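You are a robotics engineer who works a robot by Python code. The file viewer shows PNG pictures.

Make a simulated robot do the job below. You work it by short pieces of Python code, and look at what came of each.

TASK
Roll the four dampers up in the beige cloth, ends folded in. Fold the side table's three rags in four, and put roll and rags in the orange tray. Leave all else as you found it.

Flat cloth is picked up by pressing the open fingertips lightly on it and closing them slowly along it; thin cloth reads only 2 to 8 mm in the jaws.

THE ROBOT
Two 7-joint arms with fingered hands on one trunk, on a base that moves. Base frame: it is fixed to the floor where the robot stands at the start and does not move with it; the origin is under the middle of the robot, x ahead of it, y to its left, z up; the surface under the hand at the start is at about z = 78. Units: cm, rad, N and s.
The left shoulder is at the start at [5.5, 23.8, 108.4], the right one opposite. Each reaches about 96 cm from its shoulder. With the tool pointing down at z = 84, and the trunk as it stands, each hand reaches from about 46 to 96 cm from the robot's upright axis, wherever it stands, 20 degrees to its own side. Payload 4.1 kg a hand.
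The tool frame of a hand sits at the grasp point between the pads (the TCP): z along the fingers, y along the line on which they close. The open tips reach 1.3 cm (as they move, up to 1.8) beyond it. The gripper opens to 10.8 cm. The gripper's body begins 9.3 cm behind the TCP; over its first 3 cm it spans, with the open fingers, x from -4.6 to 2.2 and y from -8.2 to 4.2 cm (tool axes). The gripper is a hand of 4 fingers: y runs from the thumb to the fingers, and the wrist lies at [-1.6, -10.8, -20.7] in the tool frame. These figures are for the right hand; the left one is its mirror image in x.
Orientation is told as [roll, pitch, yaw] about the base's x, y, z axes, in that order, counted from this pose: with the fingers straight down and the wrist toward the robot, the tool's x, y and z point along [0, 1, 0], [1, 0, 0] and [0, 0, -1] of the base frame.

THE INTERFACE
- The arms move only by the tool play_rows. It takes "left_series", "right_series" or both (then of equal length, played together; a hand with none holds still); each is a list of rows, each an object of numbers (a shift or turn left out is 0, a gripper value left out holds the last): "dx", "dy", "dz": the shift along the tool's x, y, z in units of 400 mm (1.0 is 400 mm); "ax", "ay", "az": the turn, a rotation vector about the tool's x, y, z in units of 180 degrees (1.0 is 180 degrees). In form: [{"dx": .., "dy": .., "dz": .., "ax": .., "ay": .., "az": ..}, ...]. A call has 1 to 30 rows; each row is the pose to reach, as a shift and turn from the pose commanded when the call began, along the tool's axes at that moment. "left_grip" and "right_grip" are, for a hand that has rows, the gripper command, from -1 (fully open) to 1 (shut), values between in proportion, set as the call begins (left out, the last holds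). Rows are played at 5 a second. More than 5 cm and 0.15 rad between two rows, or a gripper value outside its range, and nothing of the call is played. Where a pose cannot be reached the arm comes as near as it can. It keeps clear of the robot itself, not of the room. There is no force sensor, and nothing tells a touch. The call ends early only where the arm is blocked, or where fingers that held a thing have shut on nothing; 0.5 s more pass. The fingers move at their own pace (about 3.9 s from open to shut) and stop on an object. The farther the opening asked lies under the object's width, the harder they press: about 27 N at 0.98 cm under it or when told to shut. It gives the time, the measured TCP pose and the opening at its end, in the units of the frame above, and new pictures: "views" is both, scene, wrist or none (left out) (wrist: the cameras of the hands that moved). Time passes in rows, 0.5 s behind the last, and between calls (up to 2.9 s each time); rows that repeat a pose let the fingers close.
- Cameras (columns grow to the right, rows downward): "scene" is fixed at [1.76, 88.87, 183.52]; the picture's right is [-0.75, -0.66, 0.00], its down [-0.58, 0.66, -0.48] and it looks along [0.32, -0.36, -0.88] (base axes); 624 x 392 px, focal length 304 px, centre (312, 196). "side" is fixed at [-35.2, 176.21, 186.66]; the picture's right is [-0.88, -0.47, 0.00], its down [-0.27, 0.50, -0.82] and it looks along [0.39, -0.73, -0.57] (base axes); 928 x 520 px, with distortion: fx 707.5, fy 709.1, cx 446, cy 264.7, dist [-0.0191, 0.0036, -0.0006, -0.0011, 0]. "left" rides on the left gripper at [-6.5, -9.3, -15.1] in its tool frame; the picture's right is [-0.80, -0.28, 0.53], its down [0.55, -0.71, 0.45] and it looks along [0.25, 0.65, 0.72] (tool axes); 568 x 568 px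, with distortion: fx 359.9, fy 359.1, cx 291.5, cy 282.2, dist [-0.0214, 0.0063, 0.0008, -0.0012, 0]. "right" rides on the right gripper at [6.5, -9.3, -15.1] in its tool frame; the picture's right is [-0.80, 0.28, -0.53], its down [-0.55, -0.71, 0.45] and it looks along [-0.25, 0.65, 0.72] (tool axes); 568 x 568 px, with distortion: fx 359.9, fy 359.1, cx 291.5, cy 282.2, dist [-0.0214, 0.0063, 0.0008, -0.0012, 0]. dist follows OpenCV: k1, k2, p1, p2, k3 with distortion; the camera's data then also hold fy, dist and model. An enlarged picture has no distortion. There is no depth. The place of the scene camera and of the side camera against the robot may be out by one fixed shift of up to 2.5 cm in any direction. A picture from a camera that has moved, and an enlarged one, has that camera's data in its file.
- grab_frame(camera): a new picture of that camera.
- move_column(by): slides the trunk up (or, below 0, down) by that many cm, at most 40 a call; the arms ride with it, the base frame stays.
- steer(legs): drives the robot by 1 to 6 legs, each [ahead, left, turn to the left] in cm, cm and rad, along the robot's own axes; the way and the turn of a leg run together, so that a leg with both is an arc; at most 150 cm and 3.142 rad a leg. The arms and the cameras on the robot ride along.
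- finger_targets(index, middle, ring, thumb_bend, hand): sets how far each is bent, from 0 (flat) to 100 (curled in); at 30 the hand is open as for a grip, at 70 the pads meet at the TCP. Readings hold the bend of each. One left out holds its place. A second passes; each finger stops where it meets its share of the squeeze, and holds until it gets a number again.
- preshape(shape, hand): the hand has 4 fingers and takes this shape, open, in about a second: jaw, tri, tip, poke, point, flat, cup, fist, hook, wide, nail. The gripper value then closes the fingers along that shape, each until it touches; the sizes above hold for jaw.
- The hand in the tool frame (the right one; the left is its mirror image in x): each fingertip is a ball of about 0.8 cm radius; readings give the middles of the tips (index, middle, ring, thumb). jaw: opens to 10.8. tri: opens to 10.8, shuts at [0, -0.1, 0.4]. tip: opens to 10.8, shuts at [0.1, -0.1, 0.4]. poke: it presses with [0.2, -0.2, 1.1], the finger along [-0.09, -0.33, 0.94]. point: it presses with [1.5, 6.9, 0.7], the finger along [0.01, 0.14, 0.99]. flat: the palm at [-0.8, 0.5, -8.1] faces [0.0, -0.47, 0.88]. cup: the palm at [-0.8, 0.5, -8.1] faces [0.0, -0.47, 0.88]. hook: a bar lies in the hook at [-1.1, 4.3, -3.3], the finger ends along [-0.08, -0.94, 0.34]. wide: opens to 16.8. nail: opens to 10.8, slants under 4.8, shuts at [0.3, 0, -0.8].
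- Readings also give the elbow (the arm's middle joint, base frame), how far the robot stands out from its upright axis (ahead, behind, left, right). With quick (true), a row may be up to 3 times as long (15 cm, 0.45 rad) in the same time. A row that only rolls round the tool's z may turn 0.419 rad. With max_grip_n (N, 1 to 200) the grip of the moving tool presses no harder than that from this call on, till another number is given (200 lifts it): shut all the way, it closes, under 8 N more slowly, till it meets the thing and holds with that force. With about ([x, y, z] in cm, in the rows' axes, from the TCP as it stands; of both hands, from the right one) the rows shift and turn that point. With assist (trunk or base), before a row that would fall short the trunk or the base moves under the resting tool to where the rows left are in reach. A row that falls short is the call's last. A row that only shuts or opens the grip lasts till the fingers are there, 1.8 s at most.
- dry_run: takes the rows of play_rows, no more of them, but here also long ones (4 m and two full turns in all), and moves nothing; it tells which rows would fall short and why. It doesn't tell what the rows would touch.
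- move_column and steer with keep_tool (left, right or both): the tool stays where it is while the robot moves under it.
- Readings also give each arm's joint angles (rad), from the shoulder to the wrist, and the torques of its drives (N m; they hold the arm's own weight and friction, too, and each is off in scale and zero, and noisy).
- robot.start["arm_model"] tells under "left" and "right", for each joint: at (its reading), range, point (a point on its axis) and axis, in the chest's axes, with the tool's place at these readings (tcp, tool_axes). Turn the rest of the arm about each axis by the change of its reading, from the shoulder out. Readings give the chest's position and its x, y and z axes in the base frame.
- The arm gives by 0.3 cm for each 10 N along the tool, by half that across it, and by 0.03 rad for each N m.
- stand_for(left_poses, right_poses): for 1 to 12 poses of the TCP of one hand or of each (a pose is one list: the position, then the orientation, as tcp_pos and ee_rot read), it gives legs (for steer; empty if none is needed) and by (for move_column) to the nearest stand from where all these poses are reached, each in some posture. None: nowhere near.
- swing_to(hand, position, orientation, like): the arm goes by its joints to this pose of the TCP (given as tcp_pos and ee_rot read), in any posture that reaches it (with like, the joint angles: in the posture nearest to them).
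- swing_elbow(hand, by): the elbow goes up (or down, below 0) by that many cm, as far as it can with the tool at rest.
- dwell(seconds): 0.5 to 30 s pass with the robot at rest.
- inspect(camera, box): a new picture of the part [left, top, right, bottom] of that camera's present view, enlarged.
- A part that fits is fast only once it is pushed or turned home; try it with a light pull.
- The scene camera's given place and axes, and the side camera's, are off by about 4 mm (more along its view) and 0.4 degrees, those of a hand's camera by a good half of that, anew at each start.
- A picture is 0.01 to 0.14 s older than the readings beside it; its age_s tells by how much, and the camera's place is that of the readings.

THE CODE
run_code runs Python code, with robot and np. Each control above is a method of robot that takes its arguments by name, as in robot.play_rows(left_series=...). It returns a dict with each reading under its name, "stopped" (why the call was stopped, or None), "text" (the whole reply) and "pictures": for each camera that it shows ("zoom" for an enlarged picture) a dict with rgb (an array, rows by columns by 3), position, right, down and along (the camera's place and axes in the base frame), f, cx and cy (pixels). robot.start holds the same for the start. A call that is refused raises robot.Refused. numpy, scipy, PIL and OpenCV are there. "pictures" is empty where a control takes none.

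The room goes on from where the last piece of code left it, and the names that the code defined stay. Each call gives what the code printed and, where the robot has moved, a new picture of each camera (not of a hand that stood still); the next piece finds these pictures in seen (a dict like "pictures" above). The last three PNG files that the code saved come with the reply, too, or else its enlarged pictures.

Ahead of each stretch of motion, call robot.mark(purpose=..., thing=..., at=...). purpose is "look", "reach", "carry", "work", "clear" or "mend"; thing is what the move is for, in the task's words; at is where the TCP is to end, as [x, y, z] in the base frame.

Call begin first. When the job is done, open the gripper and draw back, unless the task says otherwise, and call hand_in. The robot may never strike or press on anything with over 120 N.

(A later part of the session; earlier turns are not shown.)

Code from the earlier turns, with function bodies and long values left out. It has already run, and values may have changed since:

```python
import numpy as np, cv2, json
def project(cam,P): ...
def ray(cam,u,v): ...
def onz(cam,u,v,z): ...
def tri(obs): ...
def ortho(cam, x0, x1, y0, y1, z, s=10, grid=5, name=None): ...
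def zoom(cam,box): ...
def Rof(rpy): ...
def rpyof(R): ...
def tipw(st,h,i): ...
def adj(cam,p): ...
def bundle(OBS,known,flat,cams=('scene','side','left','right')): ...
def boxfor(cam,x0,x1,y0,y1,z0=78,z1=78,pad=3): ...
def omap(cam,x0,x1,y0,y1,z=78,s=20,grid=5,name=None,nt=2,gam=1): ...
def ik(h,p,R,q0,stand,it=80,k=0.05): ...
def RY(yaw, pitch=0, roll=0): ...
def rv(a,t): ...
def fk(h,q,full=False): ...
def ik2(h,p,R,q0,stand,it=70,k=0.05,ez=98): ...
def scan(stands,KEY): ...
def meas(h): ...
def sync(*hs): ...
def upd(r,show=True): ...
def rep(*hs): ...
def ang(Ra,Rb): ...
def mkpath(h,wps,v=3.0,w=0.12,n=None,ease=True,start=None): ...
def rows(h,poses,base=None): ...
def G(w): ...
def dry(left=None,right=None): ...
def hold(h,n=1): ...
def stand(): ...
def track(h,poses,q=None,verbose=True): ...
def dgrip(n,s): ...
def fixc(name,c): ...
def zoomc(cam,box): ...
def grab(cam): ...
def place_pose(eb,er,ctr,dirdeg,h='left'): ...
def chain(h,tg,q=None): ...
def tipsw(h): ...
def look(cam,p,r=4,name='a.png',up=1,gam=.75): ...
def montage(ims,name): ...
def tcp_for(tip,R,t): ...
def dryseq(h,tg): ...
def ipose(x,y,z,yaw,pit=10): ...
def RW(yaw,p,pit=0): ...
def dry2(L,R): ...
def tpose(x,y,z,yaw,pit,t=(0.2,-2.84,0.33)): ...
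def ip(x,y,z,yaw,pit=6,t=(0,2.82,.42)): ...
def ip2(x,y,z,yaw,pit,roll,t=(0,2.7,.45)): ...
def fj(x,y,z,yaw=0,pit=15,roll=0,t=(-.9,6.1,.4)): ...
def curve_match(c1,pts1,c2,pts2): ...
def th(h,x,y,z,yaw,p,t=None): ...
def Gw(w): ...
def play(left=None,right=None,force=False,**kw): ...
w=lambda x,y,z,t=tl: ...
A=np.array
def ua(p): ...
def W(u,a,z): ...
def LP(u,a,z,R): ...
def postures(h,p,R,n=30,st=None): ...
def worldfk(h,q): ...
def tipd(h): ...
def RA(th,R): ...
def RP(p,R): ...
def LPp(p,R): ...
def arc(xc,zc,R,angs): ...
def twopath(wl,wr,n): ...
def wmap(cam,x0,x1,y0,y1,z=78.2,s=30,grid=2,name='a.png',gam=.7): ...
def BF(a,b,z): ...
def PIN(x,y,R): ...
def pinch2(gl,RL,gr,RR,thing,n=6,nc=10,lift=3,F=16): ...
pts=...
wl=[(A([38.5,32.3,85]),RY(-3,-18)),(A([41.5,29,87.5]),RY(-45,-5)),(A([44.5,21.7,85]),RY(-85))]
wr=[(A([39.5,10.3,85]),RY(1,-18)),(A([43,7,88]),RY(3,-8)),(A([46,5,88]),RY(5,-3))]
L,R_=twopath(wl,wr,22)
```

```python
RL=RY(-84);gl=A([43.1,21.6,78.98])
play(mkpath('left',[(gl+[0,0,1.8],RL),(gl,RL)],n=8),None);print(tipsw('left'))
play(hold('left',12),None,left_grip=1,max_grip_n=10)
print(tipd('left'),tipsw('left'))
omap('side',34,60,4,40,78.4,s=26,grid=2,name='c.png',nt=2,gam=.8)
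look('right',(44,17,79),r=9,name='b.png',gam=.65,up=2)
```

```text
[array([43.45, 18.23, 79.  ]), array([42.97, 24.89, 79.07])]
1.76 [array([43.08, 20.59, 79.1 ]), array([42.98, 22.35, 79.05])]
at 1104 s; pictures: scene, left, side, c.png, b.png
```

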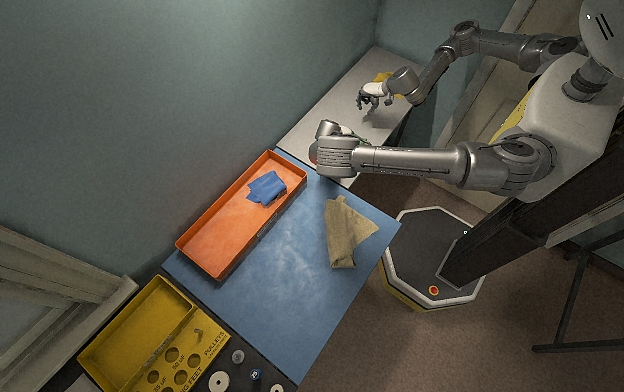

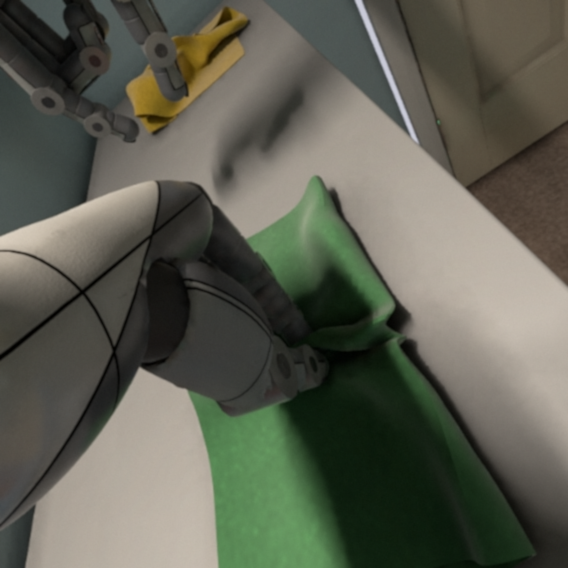

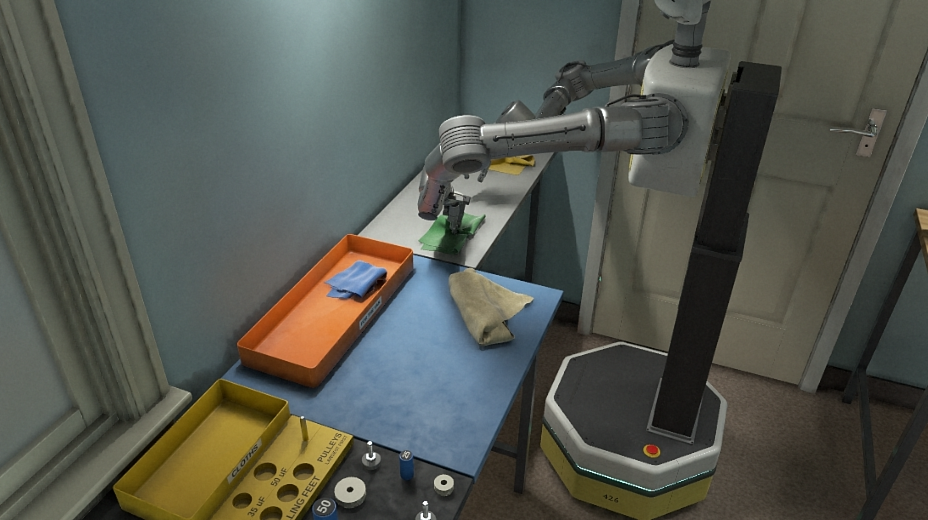

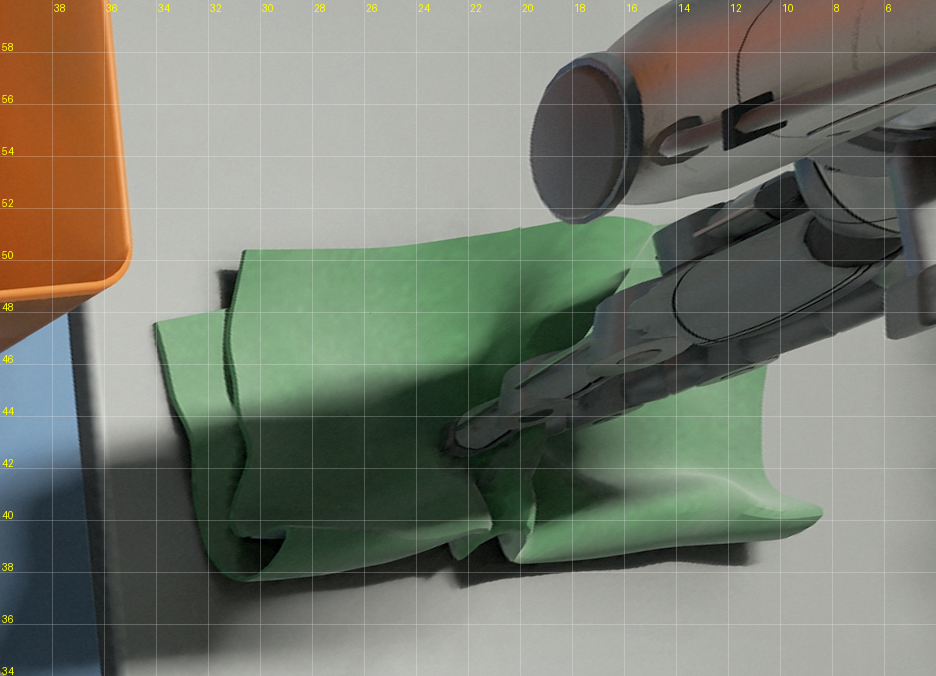

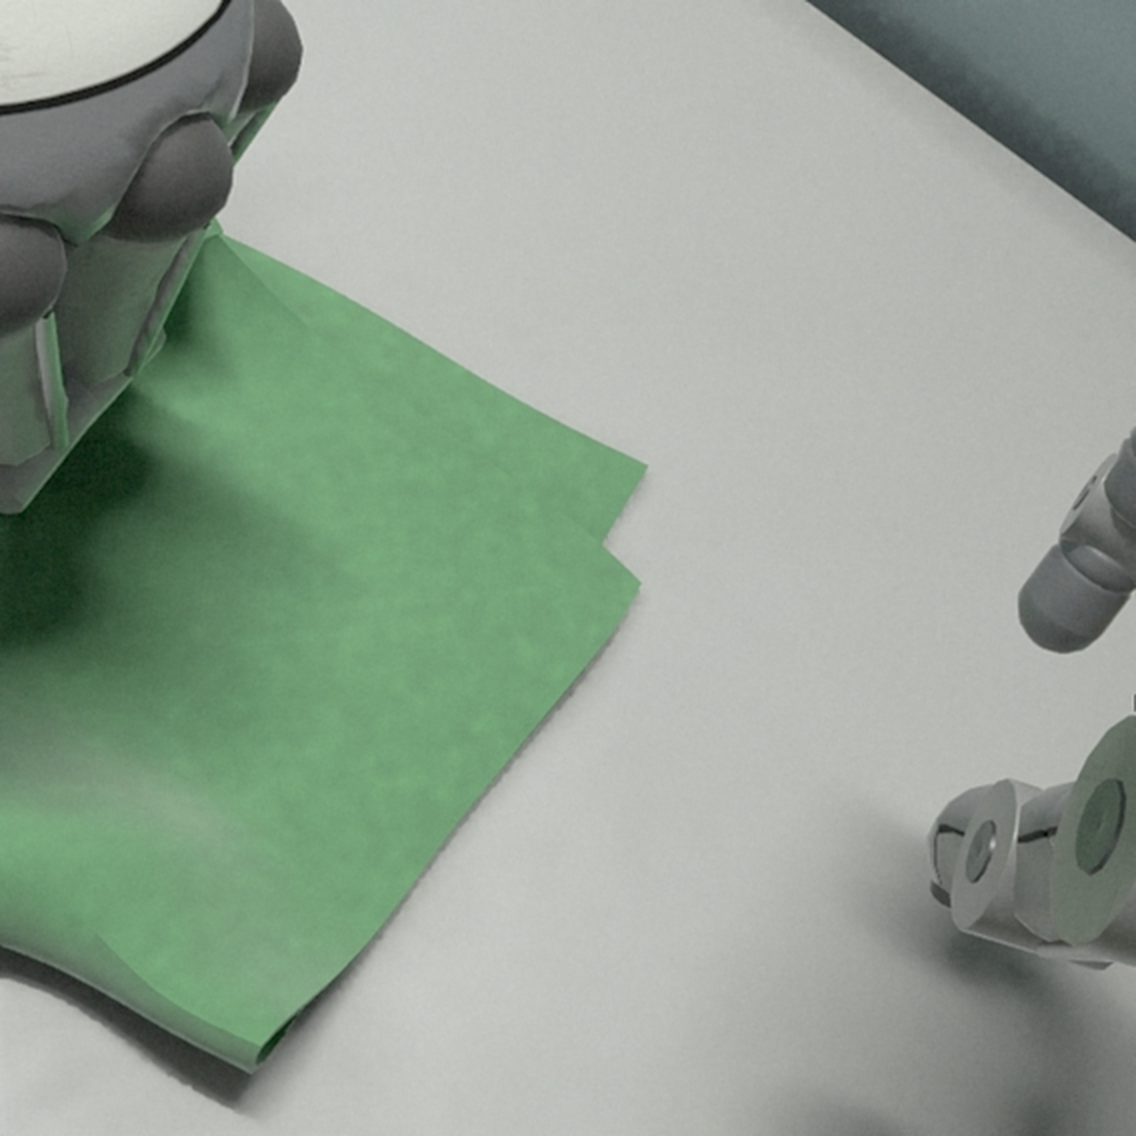

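```python
robot.mark(purpose='work',thing="green rag (second fold: lift by its middle)",at=list(gl+[0,0,9]))
L=hold('left',2)+mkpath('left',[(gl+[0,0,9],RL)],n=11)
play(L,None,left_grip=1,max_grip_n=16)
print(tipd('left'))
look('side',gl+[0,0,4],r=10,name='a.png');look('right',gl+[0,-2,3],r=10,name='b.png',gam=.7,up=2)
```

```text
1.65
at 1107 s; pictures: scene, left, side, a.png, b.png
```

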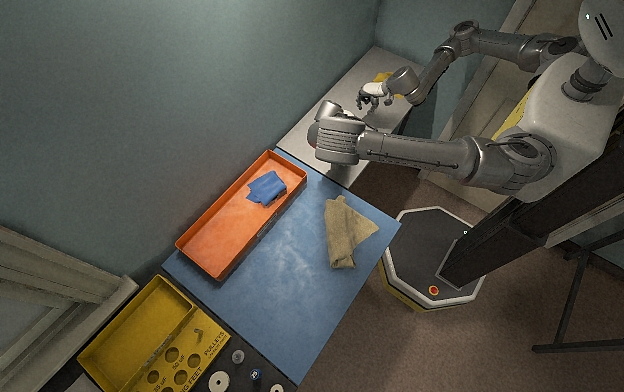

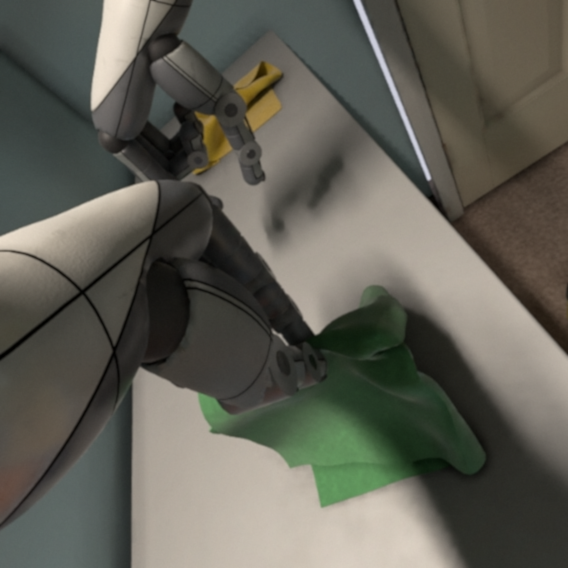

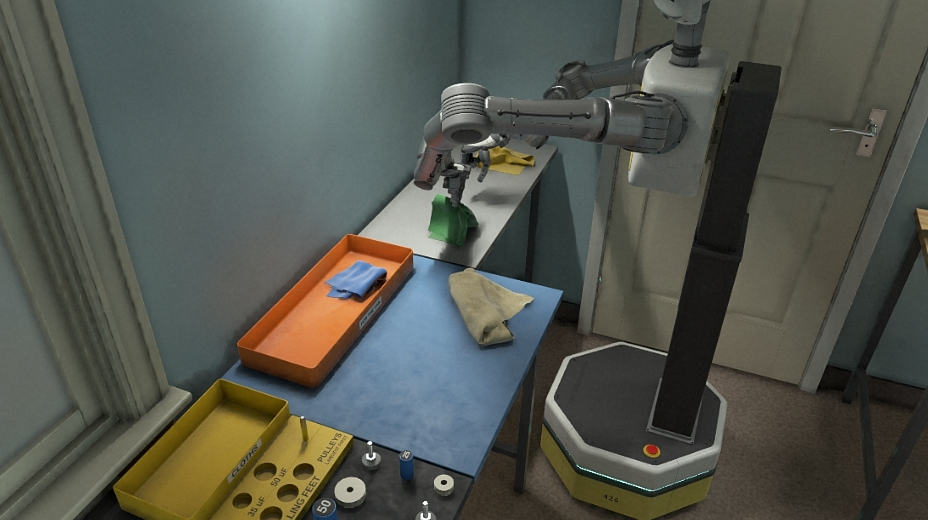

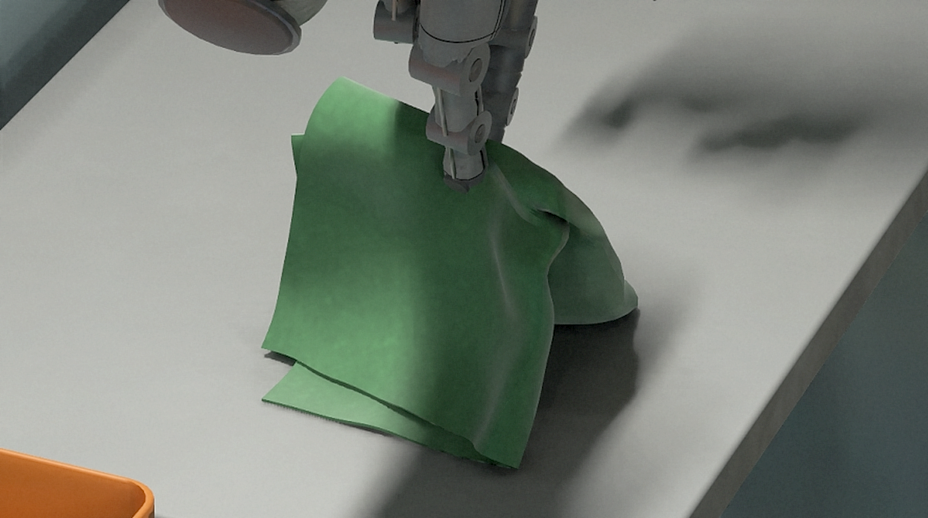

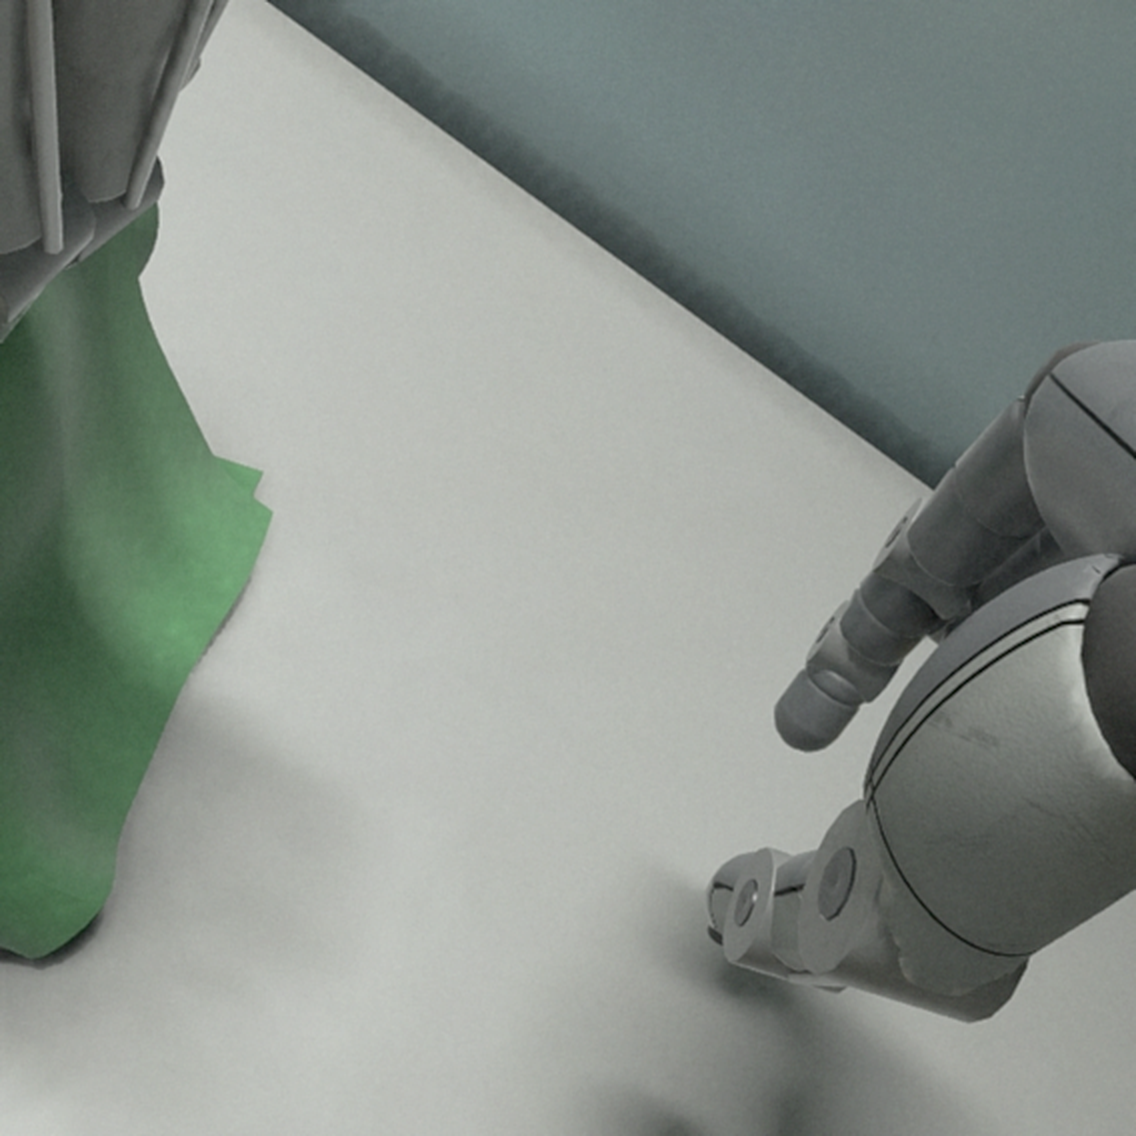

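```python
TU=A([np.cos(np.radians(5.3)),np.sin(np.radians(5.3)),0]);TV=A([-TU[1],TU[0],0]);T0=A([45.0,42.6,0])
def TP(u,v,z): return T0+u*TU+v*TV+[0,0,z]
def sweep(v,yaw=5.3):
    return [(TP(-4,v,91.5),RY(yaw,0)),(TP(3,v,90),RY(yaw,-6)),(TP(9,v,87),RY(yaw,-15)),(TP(13,v,84),RY(yaw,-22)),(TP(15.3,v,81.7),RY(yaw,-25))]
for v in (38,40):
    w1=[(A([42.5,25,96]),RY(-75)),(A([38,45,98]),RY(-40)),(TP(-9,v-8,96.5),RY(-3)),(TP(-9,v,93),RY(5.3))]
    P1=mkpath('left',w1,v=3);P2=mkpath('left',sweep(v),v=1.4,start=P1[-1])
    P=(P1+P2)[::-2][::-1]
    print(v,TP(15.3,v,81.7),len(P1),len(P2),dry2(P,hold('right',len(P))))
```

```text
38 [56.72 81.85 81.7 ] 27 24 left hand would fall short: row 26 (row 26: the arm is stretched; short by 0.8 cm and 0.017 rad; the last pose is in reach with the trunk moved by -5.0 cm; with assist the robot looks for a place from which the rows are in reach)
40 [56.54 83.84 81.7 ] 27 24 left hand would fall short: row 25, 26 (row 25: the arm is stretched; short by 2.1 cm and 0.035 rad; the last pose is in reach with the trunk moved by -5.0 cm; with assist the robot looks for a place from which the rows are in reach)
at 1107 s; pictures: scene, side
```

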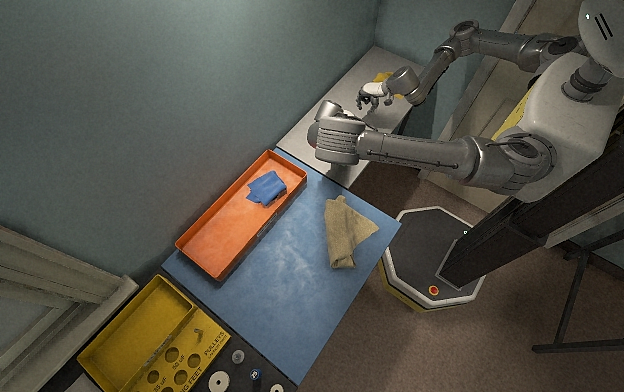

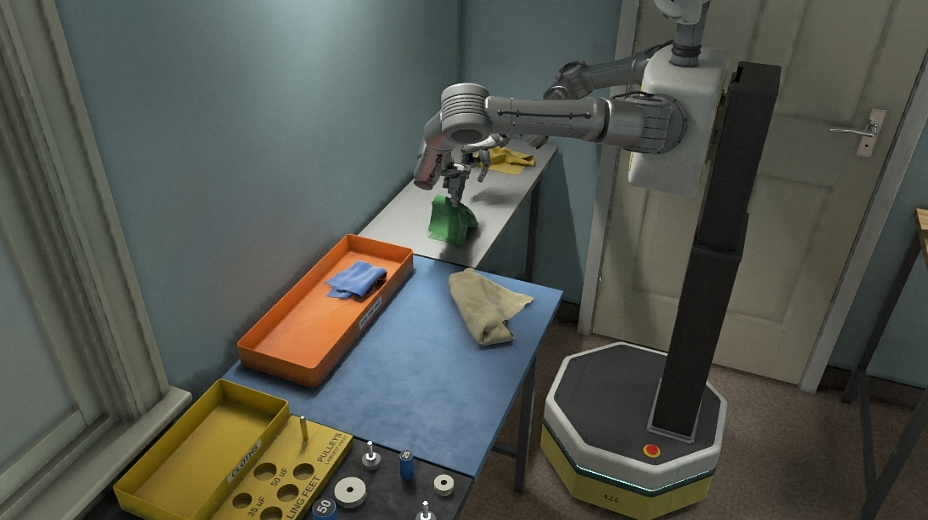

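```python
v=37.0
robot.mark(purpose='carry',thing="folded green rag into the orange tray",at=list(TP(15.3,v,81.7)))
w1=[(A([42.5,25,96.5]),RY(-75)),(A([37,45,99]),RY(-40)),(TP(-9,v-8,97),RY(-3)),(TP(-8.5,v,93),RY(5.3))]
P1=mkpath('left',w1,v=2.8);P2=mkpath('left',sweep(v),v=1.4,start=P1[-1])
P=(P1+P2)[::-2][::-1];print(dry2(P,hold('right',len(P))))
play(P1,None);print(tipd('left'))
c=TP(-8.5,v,87)
look('side',c,r=10,name='a.png');look('scene',c,r=12,name='b.png',up=2)
```

```text
every row is in reach
1.54
at 1114 s; pictures: scene, left, side, a.png, b.png
```

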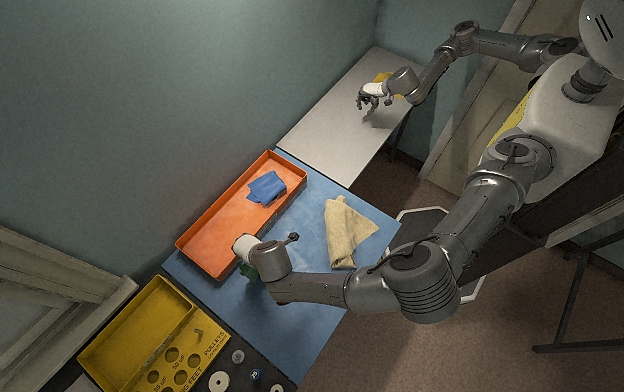

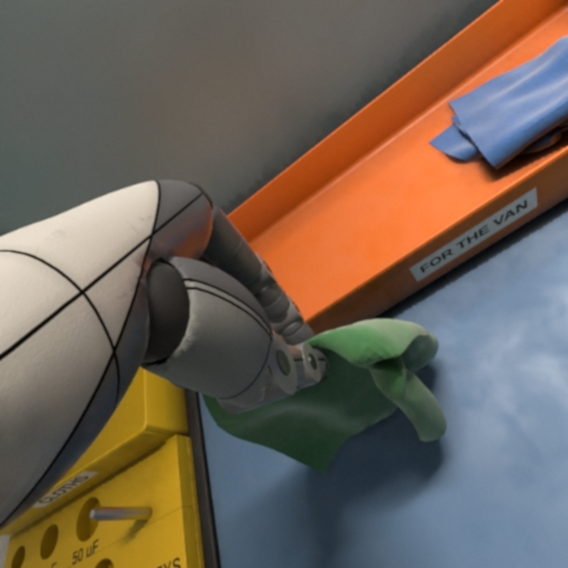

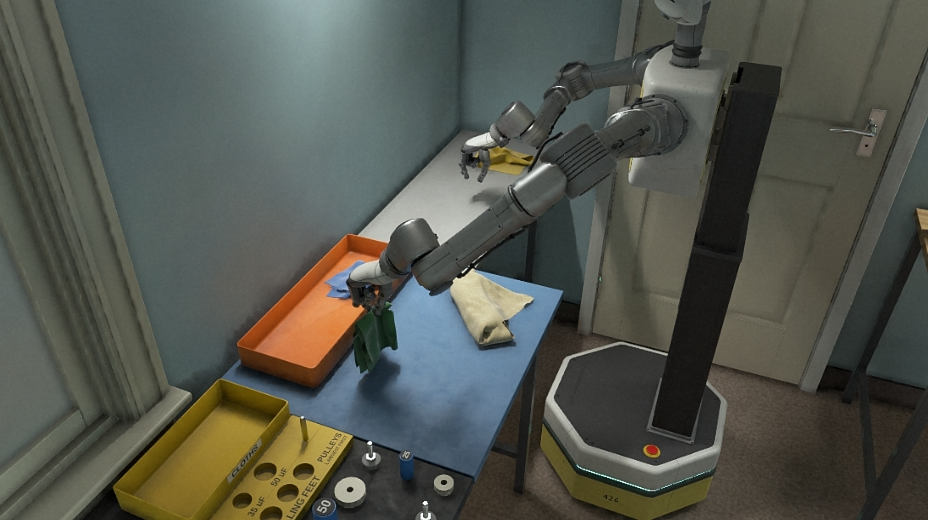

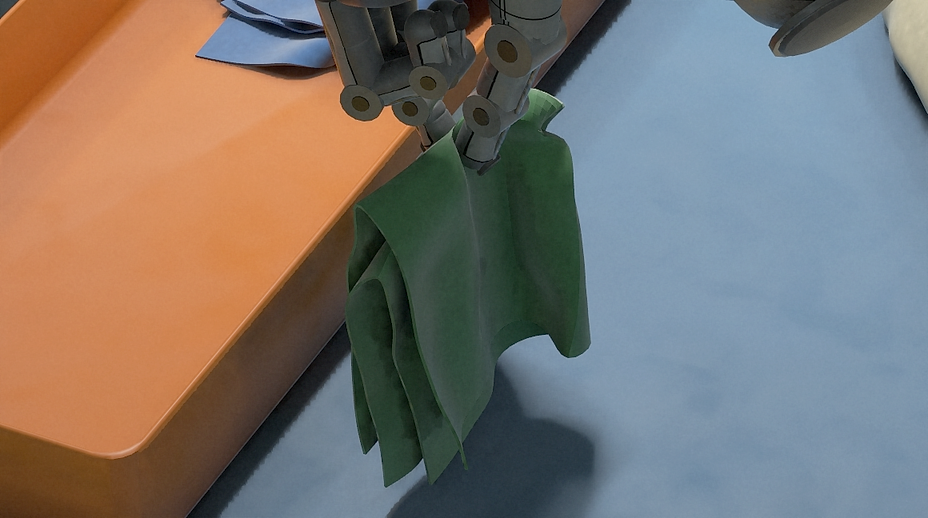

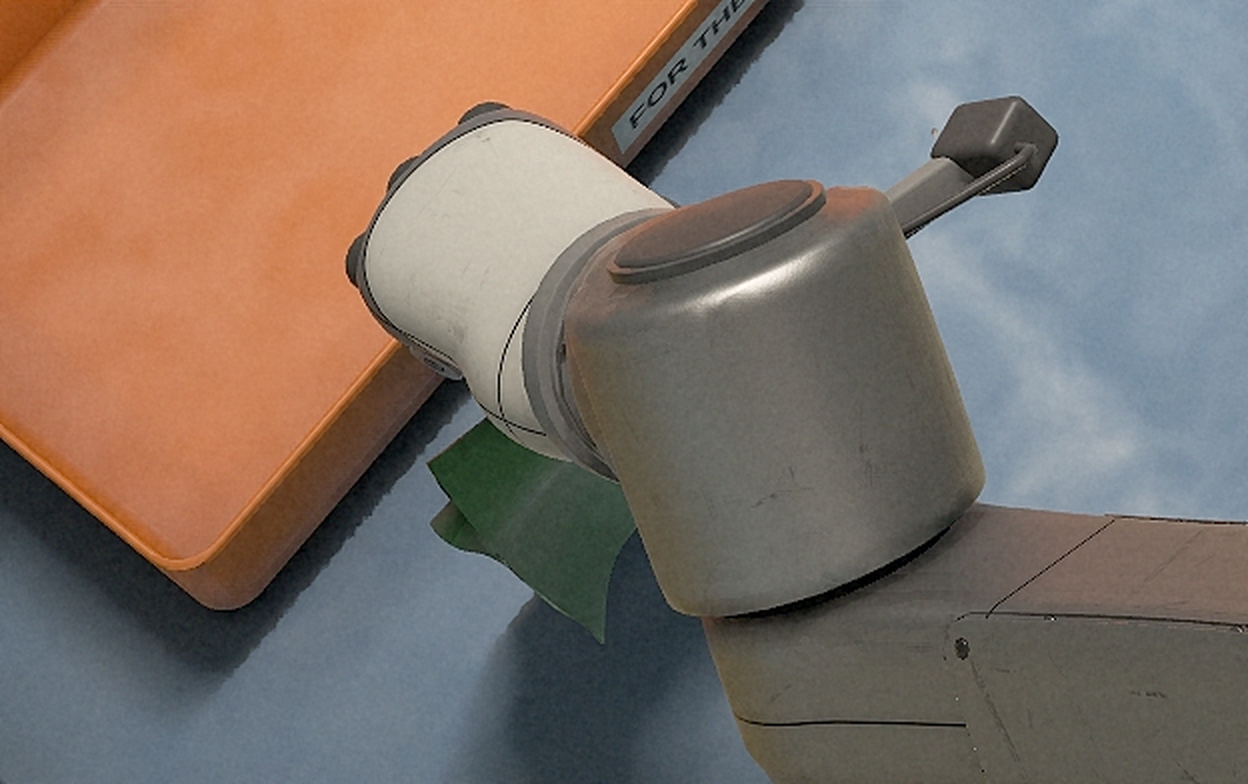

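```python
play(P2,None);print(tipd('left'))
c=TP(9,v+1,80)
look('side',c,r=10,name='a.png');look('scene',c,r=12,name='b.png',up=2)
```

```text
1.54
at 1120 s; pictures: scene, left, side, a.png, b.png
```

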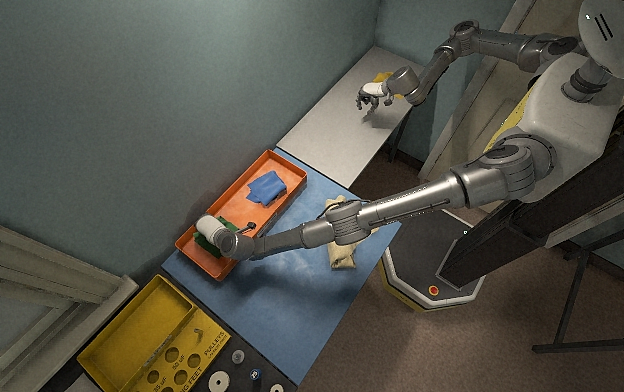

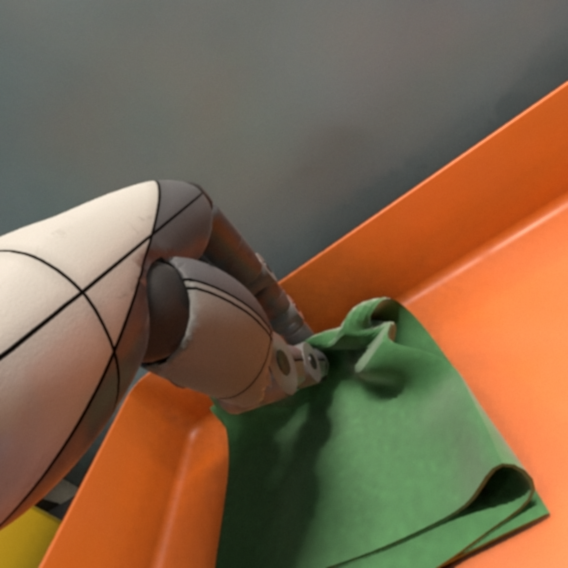

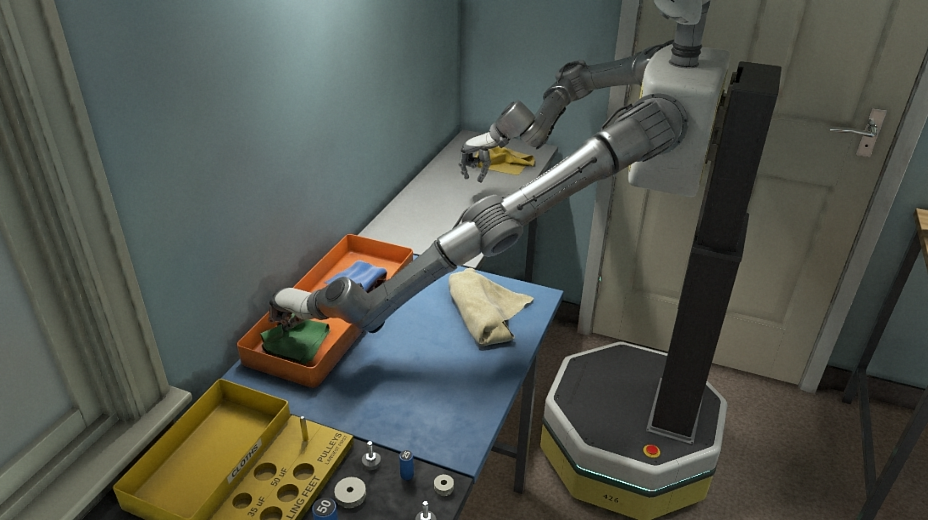

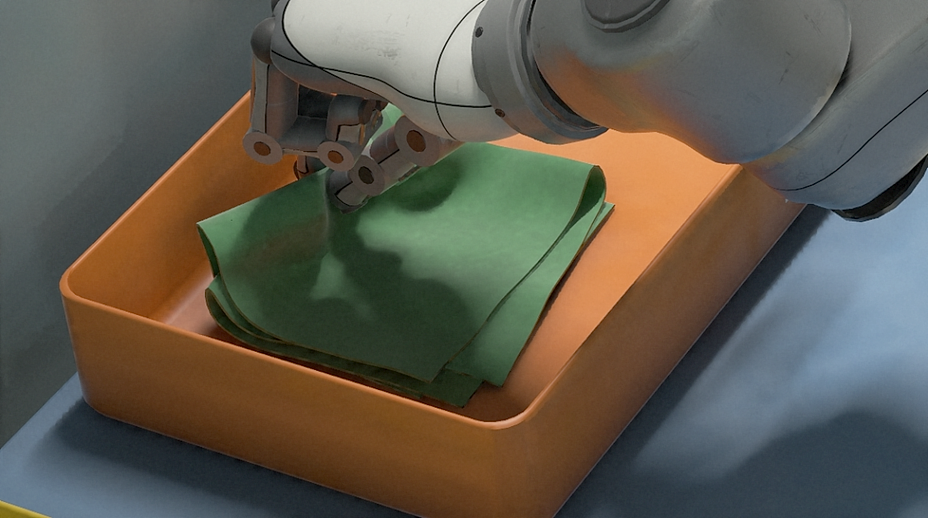

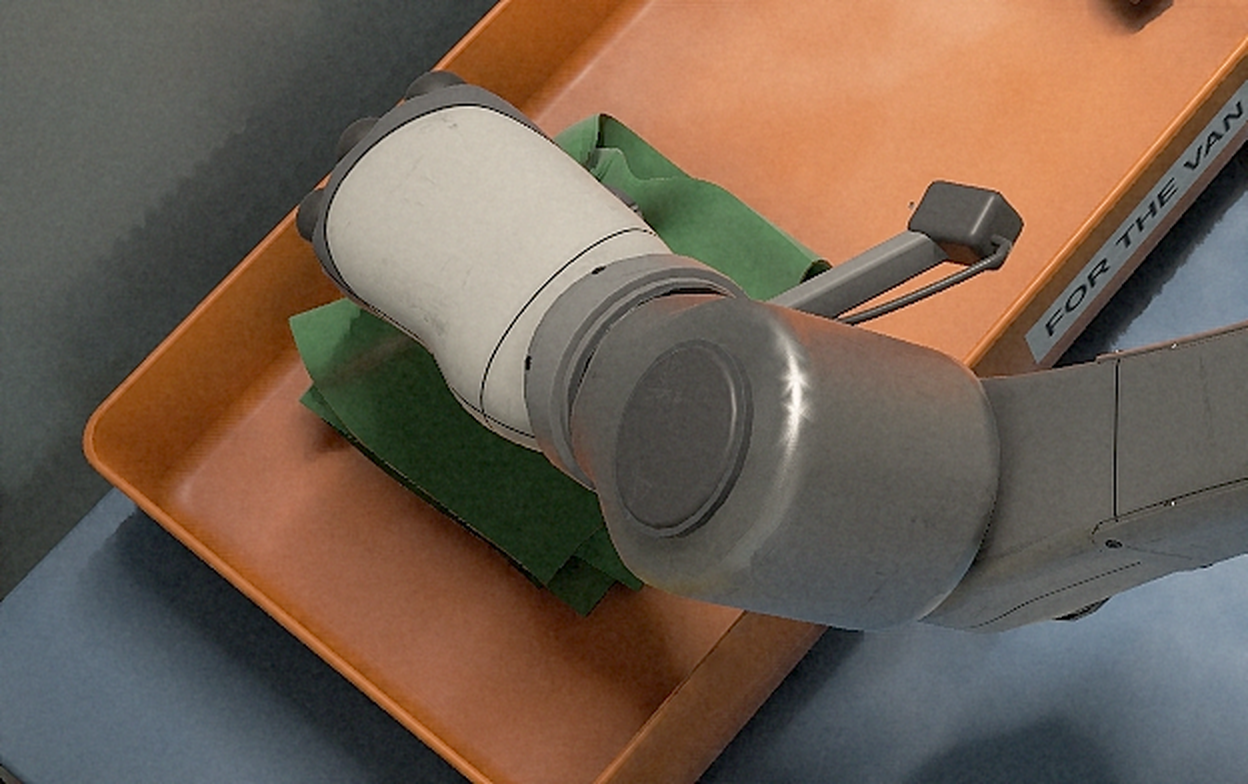

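```python
robot.mark(purpose='clear',thing="folded green rag",at=list(TP(12,v,90)))
play(hold('left',4),None,lw=2.4)
robot.mark(purpose='reach',thing="bunched blue rag in the tray",at=[48,61,92])
play(mkpath('left',[(TP(14.3,v,86),RY(5.3,-22)),(TP(10,v-6,91),RY(5,-12)),(A([48,61,91]),RY(0,0))],v=2.4),None)
a=omap('side',38,66,40,96,79,s=17,grid=2,name='a.png',nt=2,gam=.8)
look('left',(52,57,79.5),r=8,name='b.png',up=2,gam=.55)
look('scene',TP(9,v+1,80),r=12,name='c.png',up=2)
```

```text
at 1125 s; pictures: scene, left, side, a.png, b.png, c.png
```

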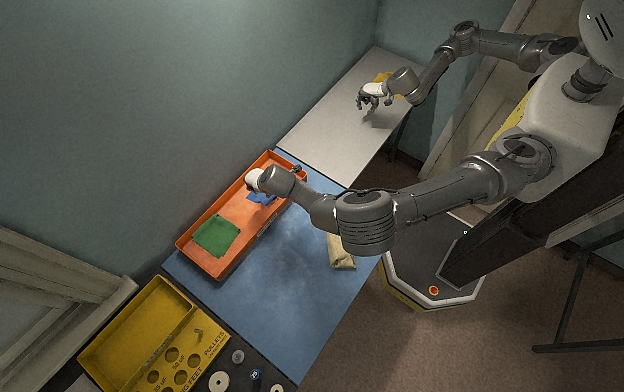

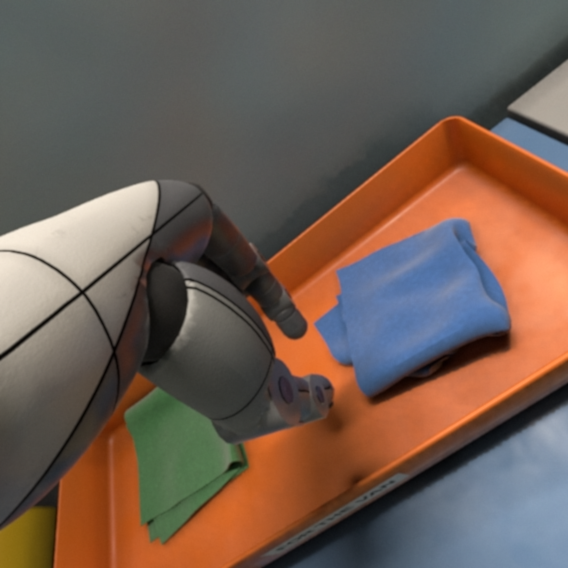

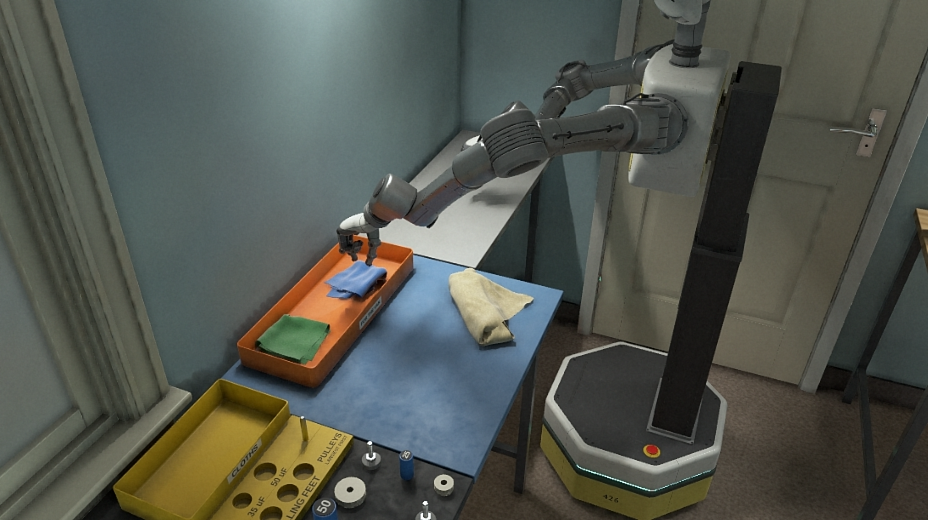

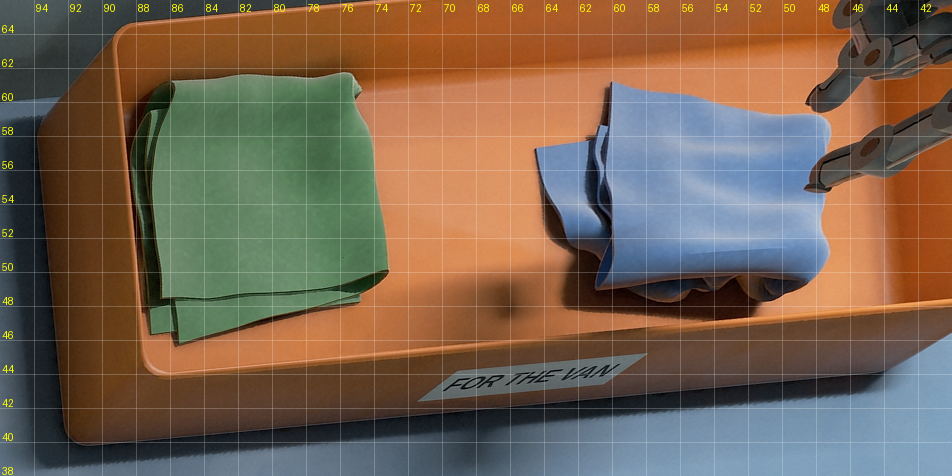

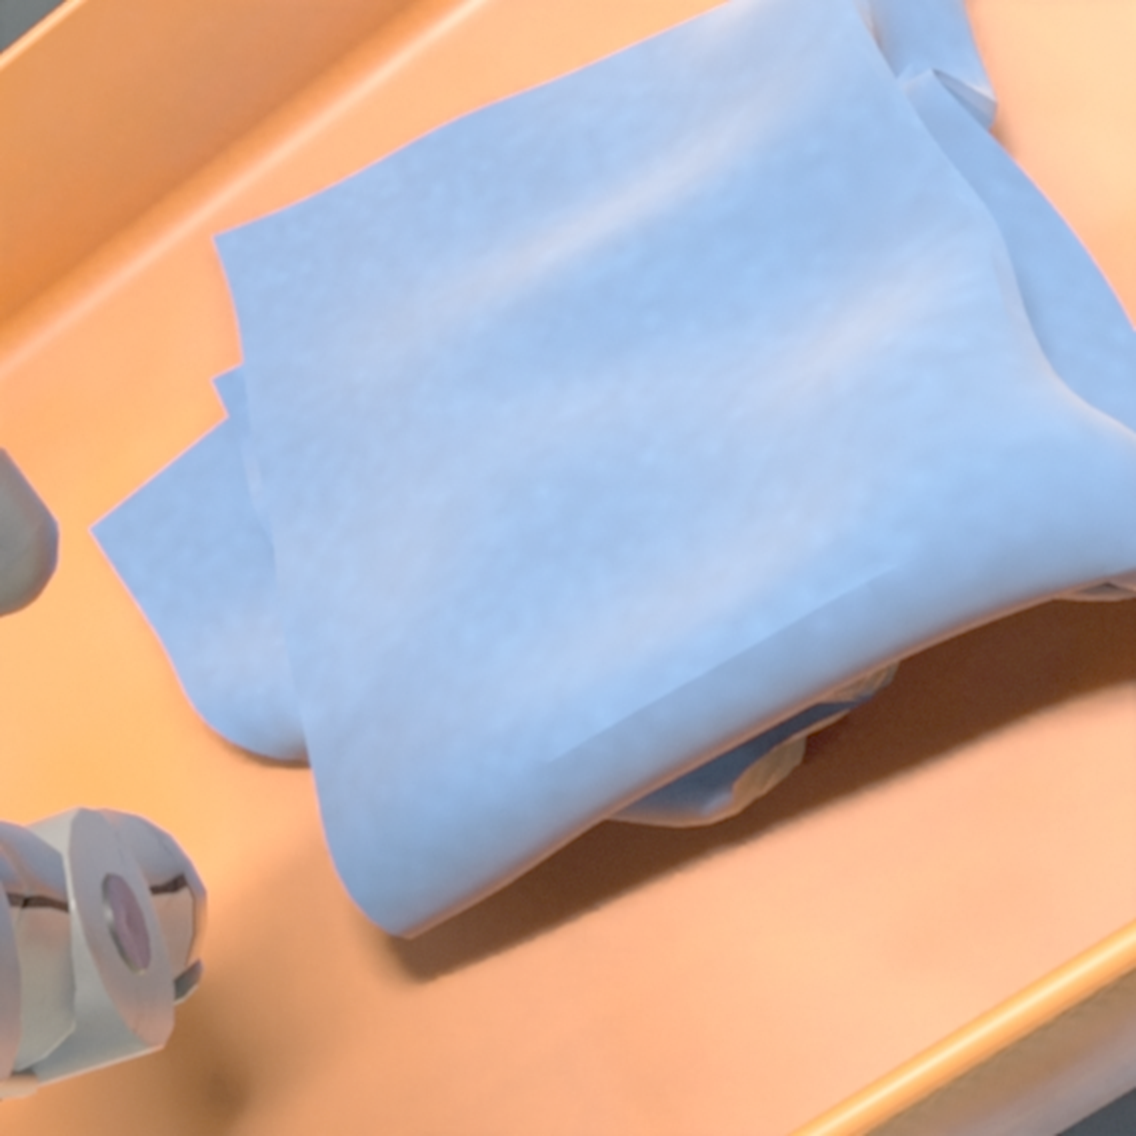

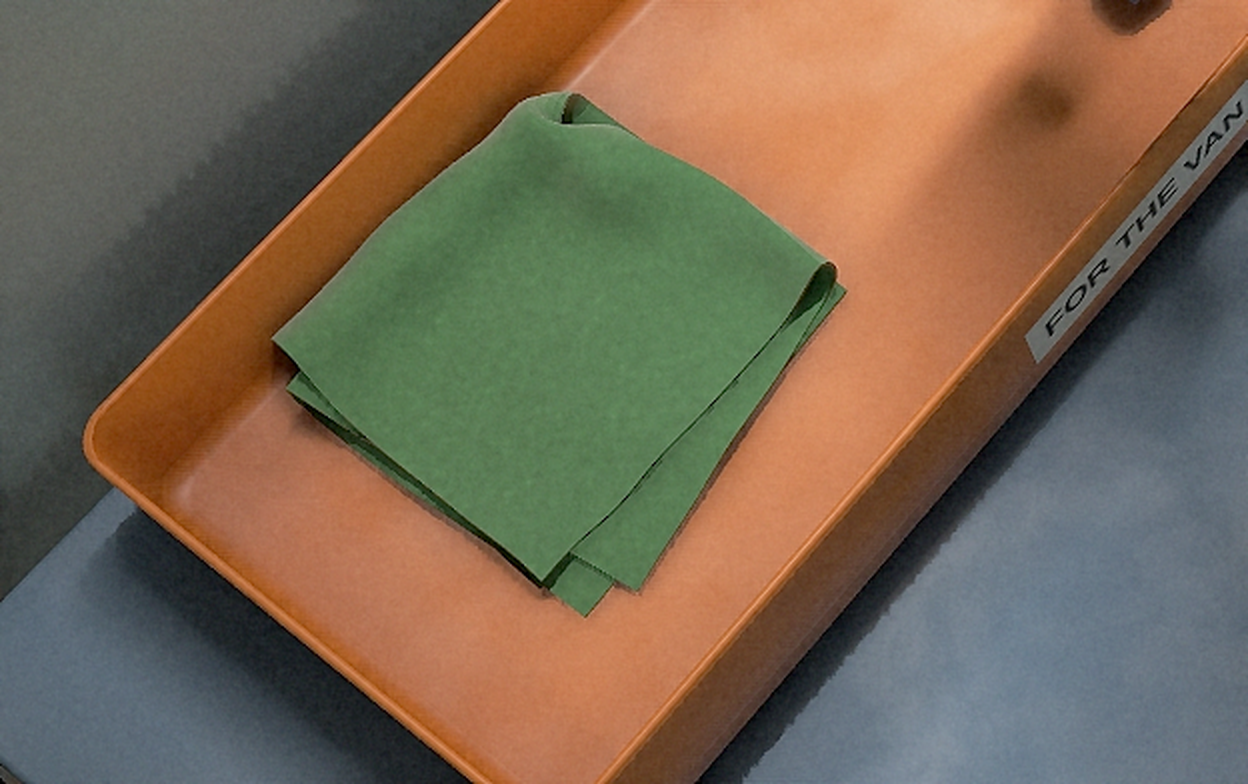

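```python
c1=look('side',(50,60,79.8),r=4,name='a.png',gam=.6)
c2=look('left',(50,60.5,79.8),r=3.5,name='b.png',up=2,gam=.7)
c3=look('scene',(50,60,79.8),r=6,name='c.png',up=2,gam=.6)
```

```text
at 1125 s; pictures: a.png, b.png, c.png
```

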